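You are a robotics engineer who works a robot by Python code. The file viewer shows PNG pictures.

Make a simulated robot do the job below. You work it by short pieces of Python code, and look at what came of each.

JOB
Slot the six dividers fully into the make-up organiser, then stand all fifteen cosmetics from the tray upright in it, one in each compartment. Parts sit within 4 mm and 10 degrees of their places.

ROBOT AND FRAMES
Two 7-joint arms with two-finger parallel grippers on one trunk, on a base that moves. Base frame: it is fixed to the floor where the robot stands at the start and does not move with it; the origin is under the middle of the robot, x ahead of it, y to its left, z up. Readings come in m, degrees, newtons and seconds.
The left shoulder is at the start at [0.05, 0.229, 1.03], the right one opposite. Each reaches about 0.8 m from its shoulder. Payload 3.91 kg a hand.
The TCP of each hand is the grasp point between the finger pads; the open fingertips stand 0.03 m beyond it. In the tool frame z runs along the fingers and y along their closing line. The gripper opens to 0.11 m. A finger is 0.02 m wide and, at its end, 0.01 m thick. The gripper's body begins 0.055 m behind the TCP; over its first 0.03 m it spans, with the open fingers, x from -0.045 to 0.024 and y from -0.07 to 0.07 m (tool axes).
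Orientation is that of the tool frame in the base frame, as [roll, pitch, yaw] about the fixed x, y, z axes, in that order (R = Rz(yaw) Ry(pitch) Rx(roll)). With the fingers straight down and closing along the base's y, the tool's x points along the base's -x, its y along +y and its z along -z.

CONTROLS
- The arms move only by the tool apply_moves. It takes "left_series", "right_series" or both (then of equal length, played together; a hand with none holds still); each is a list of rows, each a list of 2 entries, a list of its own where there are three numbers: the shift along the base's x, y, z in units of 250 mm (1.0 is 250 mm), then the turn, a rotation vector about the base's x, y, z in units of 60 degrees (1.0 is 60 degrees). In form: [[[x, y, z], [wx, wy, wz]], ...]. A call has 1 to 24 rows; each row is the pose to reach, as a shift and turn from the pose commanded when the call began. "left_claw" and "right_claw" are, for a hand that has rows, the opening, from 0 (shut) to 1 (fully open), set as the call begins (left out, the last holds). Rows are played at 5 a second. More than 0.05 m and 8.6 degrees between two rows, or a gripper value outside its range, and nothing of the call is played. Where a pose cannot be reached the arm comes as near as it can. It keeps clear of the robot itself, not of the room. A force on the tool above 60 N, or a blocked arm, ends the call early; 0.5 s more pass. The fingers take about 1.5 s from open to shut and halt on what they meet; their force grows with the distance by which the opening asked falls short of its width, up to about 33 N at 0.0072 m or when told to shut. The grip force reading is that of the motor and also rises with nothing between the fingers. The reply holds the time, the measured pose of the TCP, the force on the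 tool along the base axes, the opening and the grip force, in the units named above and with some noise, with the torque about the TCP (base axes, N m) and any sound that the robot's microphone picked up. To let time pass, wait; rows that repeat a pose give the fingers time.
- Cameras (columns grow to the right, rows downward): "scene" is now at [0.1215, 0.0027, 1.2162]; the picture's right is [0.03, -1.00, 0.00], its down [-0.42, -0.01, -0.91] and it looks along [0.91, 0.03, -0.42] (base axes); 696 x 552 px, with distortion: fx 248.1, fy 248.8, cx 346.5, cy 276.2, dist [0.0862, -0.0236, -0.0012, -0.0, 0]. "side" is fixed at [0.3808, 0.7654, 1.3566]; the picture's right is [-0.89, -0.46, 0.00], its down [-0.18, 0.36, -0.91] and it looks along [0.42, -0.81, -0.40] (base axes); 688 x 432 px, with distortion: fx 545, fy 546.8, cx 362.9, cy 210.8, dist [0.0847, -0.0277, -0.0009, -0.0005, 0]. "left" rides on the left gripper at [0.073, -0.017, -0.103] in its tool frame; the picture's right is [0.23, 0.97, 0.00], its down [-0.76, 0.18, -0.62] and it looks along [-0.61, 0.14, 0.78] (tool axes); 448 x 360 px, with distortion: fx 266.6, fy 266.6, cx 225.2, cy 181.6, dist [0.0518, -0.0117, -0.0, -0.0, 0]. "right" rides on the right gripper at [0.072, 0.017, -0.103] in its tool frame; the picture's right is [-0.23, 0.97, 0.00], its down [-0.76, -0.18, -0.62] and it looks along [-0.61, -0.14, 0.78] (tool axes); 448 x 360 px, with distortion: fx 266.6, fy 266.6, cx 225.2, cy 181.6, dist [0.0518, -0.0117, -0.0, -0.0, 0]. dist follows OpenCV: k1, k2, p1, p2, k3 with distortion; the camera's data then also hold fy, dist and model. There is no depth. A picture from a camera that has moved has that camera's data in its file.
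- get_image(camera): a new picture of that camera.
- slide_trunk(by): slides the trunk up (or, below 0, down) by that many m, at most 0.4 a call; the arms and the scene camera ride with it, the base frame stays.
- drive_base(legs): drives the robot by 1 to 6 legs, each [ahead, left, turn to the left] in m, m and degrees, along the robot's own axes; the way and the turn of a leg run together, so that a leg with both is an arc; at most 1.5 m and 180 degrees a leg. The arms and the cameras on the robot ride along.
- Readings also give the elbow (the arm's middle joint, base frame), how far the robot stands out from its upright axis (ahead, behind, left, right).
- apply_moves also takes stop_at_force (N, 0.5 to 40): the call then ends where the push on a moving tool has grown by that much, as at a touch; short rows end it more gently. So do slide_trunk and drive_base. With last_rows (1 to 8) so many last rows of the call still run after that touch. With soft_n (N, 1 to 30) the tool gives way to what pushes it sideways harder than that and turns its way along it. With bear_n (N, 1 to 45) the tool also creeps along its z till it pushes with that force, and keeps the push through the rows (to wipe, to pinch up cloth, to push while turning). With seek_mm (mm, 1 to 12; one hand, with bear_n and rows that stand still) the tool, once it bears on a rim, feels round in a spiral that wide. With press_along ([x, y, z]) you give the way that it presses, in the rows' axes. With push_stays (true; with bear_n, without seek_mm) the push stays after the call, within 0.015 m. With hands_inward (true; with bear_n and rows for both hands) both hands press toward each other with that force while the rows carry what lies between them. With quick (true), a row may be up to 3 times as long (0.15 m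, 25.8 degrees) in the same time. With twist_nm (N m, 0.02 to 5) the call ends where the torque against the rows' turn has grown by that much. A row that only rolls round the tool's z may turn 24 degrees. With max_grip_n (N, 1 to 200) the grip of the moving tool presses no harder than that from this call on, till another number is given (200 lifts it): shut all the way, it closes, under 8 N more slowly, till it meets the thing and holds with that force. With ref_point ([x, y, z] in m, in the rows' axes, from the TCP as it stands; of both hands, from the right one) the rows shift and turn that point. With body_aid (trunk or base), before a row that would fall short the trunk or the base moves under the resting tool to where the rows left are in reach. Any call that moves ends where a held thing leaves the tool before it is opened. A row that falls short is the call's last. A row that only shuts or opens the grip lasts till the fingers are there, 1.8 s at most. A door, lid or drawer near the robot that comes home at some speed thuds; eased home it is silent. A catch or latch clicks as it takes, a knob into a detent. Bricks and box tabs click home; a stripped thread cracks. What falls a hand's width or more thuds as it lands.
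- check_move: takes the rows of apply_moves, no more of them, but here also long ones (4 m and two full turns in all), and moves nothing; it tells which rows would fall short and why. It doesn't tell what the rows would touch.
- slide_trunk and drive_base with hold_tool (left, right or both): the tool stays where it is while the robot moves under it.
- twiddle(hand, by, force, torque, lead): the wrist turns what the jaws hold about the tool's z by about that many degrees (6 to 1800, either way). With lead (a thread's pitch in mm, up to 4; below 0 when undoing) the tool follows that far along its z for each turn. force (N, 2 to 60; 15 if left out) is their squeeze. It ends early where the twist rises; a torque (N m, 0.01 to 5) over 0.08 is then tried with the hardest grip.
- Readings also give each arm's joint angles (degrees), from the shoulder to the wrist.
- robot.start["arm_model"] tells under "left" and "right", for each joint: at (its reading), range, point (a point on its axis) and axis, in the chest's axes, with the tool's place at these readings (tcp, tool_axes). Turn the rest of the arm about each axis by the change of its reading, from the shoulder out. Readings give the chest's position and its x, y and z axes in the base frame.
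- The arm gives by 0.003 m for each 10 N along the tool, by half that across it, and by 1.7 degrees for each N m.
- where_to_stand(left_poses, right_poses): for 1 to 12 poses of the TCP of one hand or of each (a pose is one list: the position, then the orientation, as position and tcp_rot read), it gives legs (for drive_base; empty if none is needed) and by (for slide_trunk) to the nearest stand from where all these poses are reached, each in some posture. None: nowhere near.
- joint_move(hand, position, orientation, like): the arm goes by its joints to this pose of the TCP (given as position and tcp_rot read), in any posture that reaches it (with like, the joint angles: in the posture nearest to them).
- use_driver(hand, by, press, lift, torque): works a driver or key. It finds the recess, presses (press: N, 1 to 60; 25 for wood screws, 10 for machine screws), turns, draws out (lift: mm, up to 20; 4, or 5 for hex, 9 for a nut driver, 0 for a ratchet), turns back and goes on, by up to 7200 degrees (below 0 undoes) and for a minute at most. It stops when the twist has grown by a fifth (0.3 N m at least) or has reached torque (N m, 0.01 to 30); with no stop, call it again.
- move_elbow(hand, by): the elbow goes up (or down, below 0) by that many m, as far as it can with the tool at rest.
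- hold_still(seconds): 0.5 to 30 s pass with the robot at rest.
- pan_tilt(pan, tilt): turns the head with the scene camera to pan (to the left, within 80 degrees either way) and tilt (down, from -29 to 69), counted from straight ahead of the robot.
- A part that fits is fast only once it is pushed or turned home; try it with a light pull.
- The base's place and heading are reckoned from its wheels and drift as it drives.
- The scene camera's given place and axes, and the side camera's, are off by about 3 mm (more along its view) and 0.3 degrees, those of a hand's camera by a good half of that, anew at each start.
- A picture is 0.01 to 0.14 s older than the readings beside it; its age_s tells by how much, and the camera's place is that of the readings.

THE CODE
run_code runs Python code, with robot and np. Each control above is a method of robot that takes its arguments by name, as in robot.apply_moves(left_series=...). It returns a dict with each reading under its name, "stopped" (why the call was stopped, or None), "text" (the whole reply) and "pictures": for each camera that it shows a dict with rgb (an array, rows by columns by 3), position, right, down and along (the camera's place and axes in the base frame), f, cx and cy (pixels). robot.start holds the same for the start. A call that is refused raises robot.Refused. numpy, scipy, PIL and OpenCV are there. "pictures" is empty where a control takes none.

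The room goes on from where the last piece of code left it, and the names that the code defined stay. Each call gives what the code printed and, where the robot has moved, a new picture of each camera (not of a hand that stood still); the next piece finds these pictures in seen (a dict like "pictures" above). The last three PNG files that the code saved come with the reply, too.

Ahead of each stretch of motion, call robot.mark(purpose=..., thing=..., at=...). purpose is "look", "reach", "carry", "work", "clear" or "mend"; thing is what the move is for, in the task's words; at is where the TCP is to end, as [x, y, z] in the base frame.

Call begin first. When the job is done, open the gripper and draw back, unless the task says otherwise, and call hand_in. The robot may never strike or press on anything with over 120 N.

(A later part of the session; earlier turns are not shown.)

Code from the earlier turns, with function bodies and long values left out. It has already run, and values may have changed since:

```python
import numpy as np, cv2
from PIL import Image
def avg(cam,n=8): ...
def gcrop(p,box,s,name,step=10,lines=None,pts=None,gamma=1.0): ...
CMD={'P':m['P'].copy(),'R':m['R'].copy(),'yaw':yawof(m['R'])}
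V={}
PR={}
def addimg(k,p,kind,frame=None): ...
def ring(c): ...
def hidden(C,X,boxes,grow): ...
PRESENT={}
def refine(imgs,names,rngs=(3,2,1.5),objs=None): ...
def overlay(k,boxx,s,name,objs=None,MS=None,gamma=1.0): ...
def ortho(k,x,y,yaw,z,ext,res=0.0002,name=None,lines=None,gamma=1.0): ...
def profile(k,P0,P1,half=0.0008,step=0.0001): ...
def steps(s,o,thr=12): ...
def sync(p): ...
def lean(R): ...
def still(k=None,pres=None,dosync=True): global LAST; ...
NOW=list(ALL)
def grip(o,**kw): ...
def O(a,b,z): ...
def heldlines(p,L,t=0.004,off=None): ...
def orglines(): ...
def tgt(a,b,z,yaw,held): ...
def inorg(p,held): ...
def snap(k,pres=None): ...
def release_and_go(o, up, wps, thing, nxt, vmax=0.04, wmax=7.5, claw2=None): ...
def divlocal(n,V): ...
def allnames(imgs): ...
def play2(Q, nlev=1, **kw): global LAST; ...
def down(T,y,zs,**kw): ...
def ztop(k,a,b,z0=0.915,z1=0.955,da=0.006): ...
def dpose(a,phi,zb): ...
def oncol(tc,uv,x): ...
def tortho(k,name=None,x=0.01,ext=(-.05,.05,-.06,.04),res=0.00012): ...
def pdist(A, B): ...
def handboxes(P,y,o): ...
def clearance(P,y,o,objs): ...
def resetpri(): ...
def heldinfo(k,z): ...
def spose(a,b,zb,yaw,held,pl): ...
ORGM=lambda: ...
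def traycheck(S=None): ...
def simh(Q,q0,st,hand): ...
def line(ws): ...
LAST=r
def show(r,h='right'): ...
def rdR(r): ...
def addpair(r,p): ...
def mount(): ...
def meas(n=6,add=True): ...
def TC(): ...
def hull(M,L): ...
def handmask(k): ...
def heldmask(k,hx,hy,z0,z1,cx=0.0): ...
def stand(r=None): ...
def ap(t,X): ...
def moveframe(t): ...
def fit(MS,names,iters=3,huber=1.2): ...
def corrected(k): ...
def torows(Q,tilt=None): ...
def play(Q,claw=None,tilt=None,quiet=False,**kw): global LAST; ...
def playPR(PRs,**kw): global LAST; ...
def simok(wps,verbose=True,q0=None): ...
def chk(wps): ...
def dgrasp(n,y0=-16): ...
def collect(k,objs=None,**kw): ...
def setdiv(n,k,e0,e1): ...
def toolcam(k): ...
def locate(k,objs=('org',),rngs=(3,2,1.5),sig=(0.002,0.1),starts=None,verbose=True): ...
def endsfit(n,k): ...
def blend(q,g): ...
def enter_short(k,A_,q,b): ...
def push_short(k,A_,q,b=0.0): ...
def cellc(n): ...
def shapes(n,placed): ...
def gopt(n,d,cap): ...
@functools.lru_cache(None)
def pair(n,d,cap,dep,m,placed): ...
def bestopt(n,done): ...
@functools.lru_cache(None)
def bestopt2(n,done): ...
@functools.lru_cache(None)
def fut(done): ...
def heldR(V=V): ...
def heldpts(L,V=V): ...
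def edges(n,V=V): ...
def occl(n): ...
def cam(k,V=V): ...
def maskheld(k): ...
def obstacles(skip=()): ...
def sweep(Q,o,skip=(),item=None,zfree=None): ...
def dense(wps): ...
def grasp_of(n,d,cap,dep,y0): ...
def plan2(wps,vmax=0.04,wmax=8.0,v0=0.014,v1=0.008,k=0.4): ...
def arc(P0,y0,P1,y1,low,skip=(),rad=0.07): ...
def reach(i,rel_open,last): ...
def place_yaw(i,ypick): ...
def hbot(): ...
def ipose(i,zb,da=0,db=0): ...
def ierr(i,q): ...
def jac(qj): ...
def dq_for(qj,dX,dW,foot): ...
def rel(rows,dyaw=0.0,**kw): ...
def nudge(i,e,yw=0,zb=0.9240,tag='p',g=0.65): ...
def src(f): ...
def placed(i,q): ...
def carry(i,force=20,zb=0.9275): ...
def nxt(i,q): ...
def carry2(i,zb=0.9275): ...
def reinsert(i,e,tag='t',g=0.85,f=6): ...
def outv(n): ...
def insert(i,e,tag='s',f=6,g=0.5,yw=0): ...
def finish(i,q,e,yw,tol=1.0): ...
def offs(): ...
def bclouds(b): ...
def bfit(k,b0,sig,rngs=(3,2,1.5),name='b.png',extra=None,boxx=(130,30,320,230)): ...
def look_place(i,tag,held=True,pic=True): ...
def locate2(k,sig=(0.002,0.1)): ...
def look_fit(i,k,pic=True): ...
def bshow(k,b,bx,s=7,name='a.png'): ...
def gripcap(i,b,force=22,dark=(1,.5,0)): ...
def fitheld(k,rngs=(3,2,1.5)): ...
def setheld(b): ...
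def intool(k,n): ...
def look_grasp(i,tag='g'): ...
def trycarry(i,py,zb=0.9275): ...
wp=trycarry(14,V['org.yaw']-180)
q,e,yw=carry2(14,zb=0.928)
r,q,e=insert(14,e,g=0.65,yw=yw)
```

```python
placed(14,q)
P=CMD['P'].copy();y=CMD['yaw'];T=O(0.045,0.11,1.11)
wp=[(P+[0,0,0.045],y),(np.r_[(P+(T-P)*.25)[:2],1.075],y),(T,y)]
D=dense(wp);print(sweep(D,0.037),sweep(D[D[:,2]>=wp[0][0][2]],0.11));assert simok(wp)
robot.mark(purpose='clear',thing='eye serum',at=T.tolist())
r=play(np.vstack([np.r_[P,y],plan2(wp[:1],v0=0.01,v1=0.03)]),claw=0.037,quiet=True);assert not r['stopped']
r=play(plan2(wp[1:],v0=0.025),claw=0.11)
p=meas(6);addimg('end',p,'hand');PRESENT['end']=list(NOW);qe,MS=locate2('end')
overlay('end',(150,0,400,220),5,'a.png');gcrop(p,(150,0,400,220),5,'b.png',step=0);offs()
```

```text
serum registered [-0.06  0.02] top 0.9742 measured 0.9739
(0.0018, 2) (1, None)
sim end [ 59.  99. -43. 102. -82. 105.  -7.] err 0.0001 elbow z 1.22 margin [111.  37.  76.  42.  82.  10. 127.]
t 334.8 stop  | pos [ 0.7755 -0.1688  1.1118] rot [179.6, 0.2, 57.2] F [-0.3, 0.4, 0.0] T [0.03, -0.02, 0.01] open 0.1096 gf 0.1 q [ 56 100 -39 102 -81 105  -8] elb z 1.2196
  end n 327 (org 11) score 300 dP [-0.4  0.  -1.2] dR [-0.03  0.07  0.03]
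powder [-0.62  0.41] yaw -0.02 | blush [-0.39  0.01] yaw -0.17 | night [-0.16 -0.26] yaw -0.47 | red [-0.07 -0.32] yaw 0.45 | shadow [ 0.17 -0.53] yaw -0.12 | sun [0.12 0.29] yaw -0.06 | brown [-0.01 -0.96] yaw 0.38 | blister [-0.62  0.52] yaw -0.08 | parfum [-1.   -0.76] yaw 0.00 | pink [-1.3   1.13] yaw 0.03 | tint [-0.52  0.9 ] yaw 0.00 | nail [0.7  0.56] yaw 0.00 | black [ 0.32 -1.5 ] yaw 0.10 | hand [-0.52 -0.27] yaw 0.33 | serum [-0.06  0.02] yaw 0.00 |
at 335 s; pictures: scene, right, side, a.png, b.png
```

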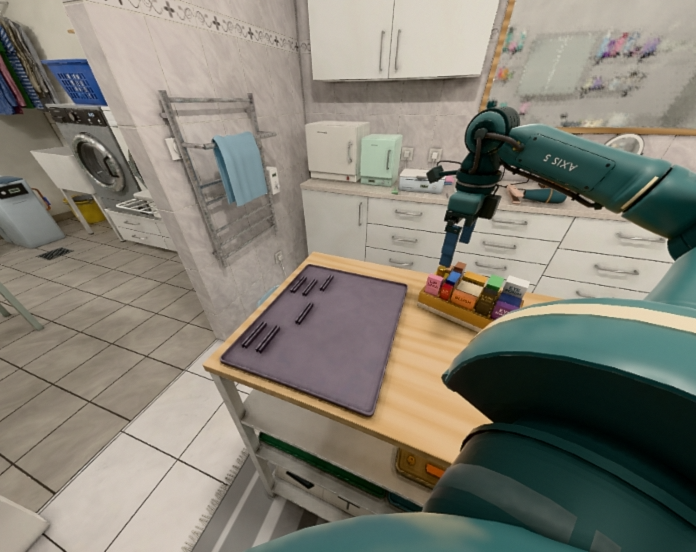

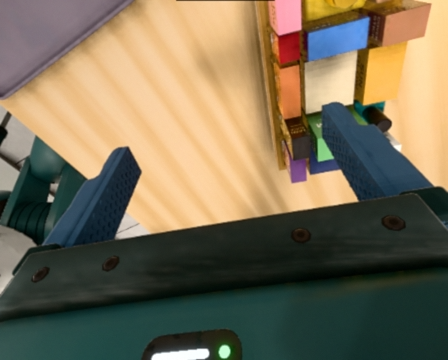

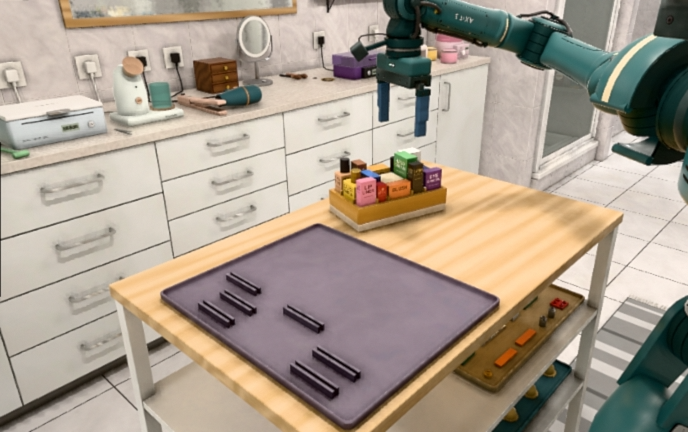

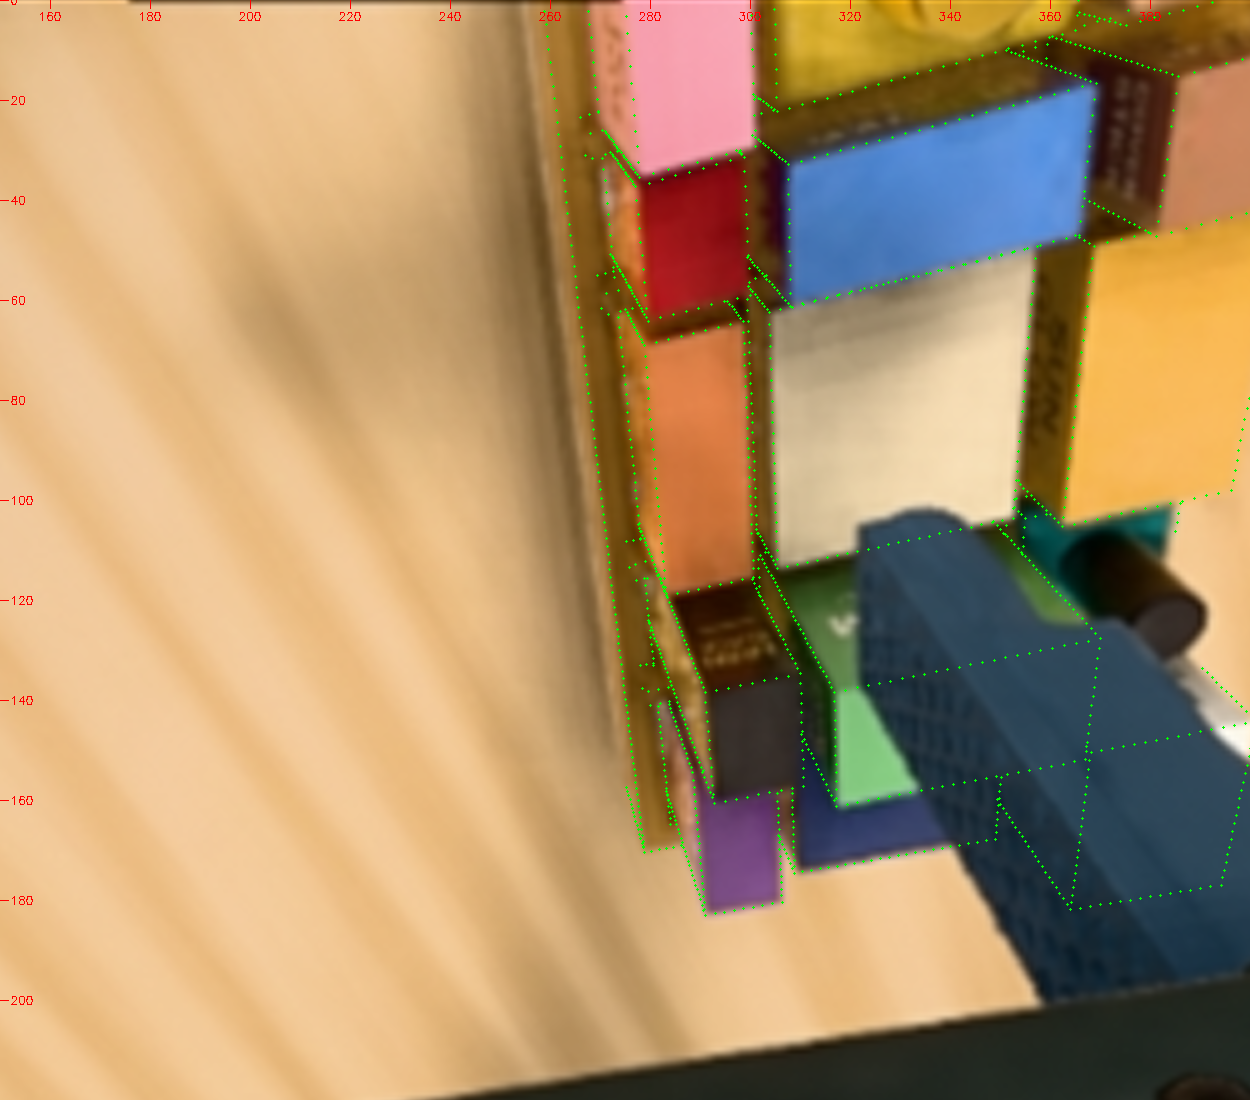

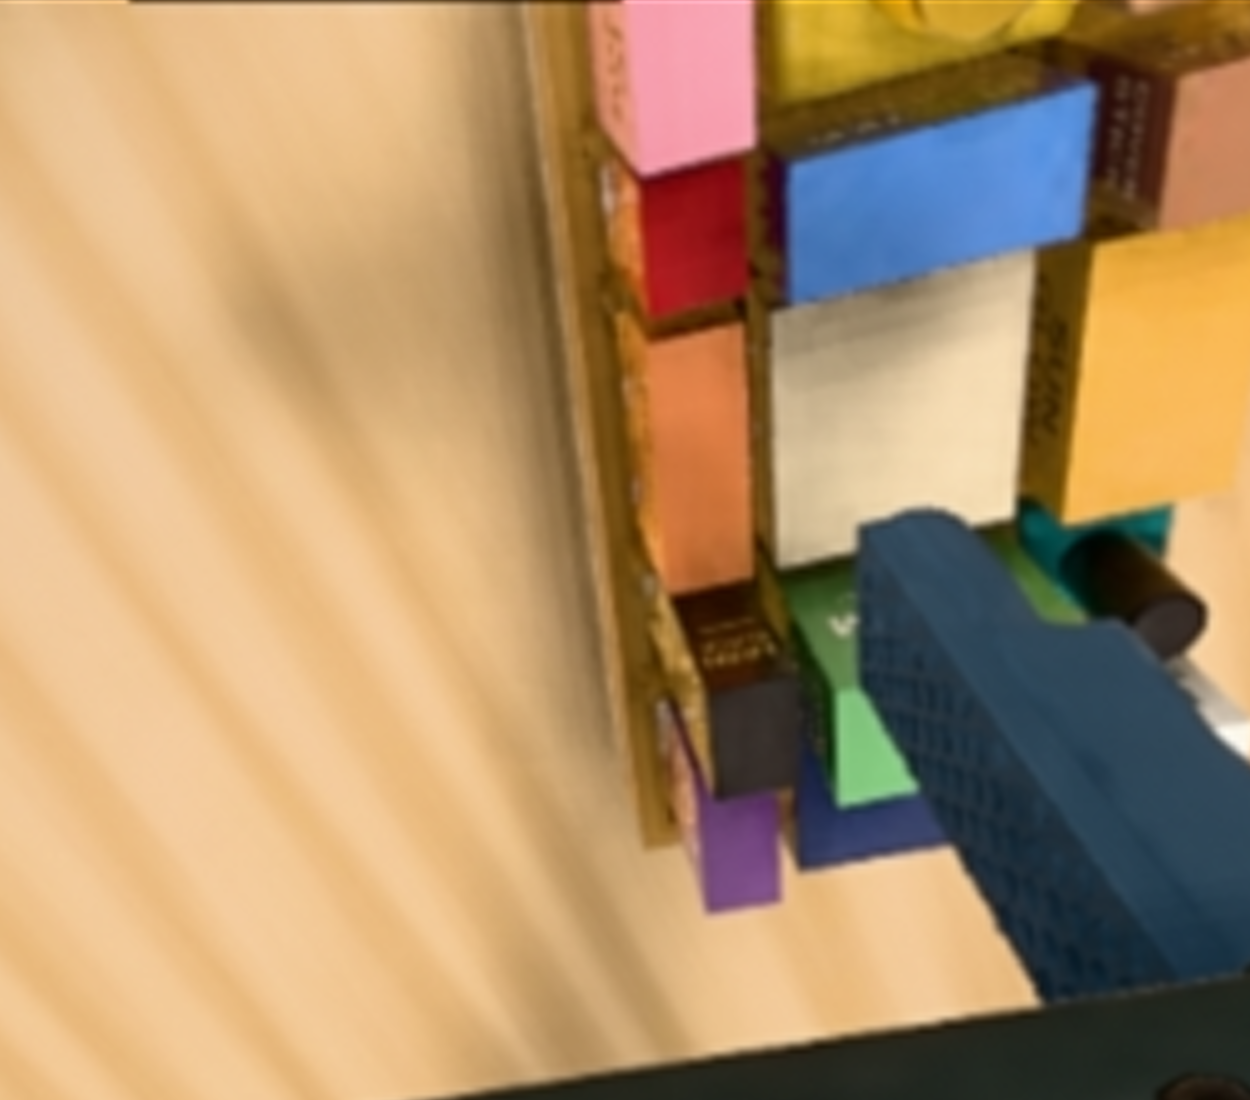

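```python
ps=avg('side');pc=avg('scene')
gcrop(ps,(315,130,460,240),8,'a.png',step=0);gcrop(pc,(405,245,545,345),8,'b.png',step=0)
p0=robot.start['pictures']['side'];A=gcrop(p0,(100,130,640,432),1.3,None,step=0);B=gcrop(ps,(100,130,640,432),1.3,None,step=0);Image.fromarray(np.hstack([A,B])).save('c.png')
print(LAST.get('left_opening'),LAST.get('right_opening'),LAST.get('left_position'))
```

```text
0.0201 0.1096 [0.3347, 0.4075, 1.2638]
at 335 s; pictures: a.png, b.png, c.png
```

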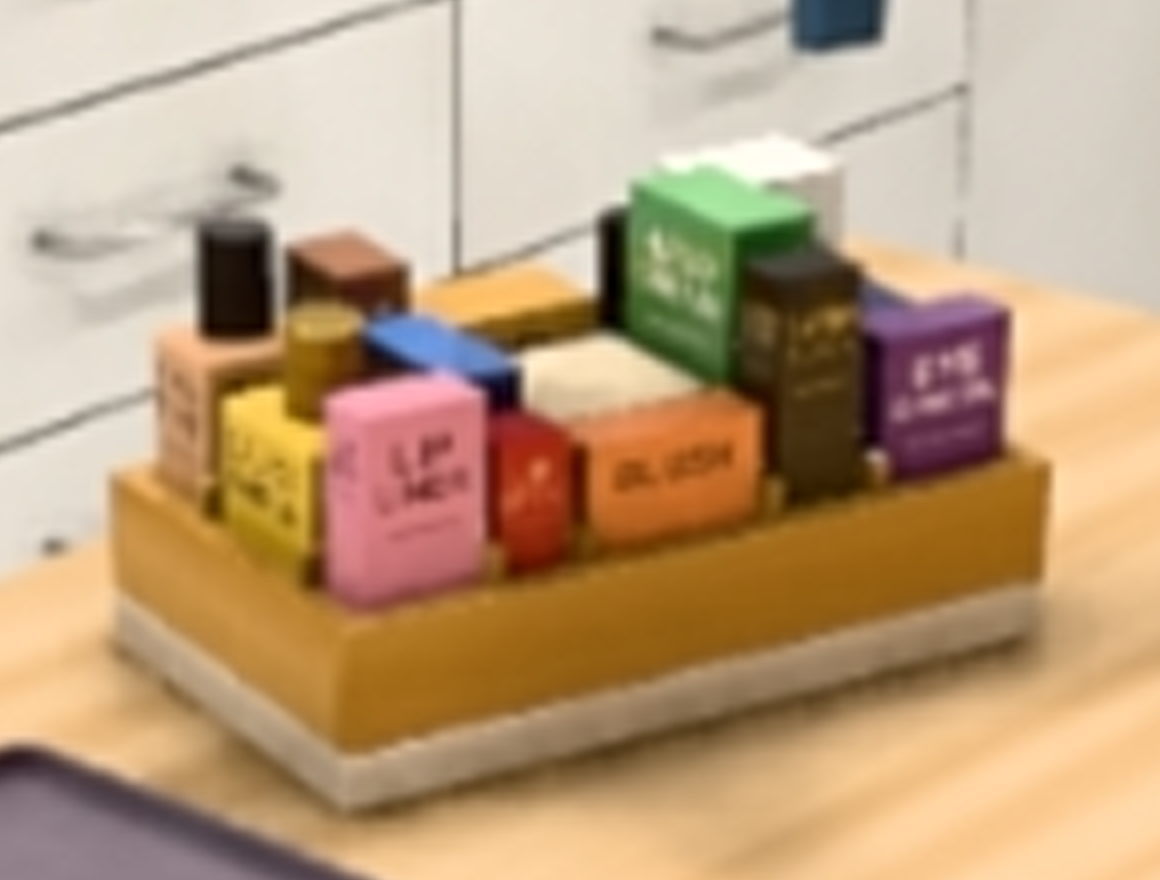

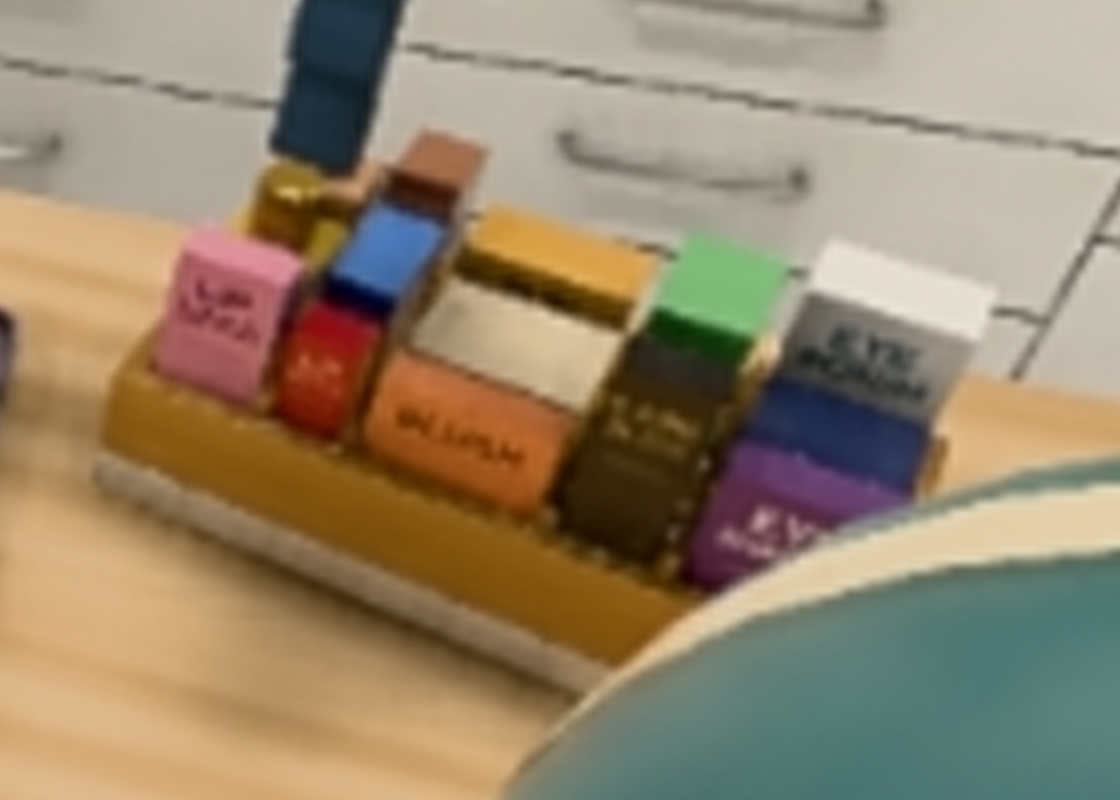

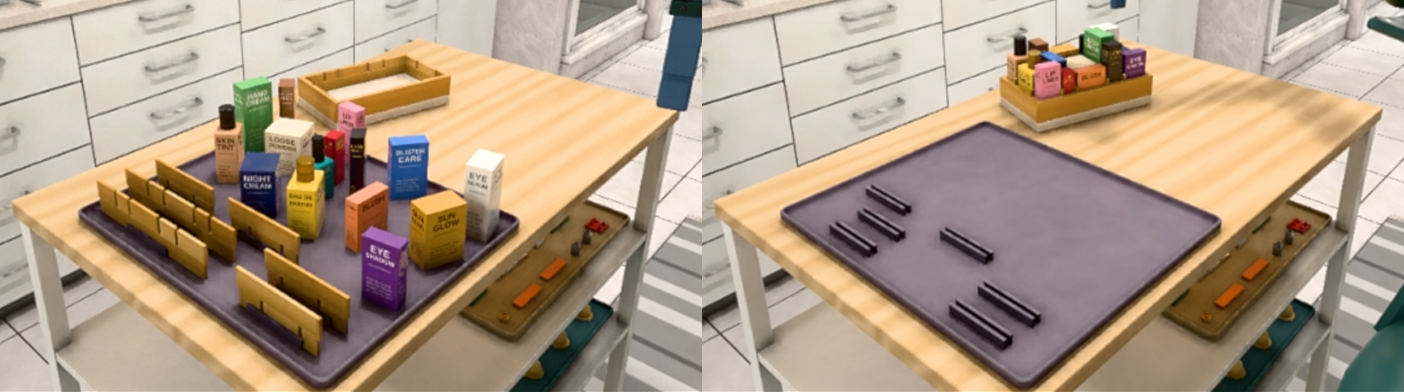

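Request:
hand_in()

```text
Handed in.
```

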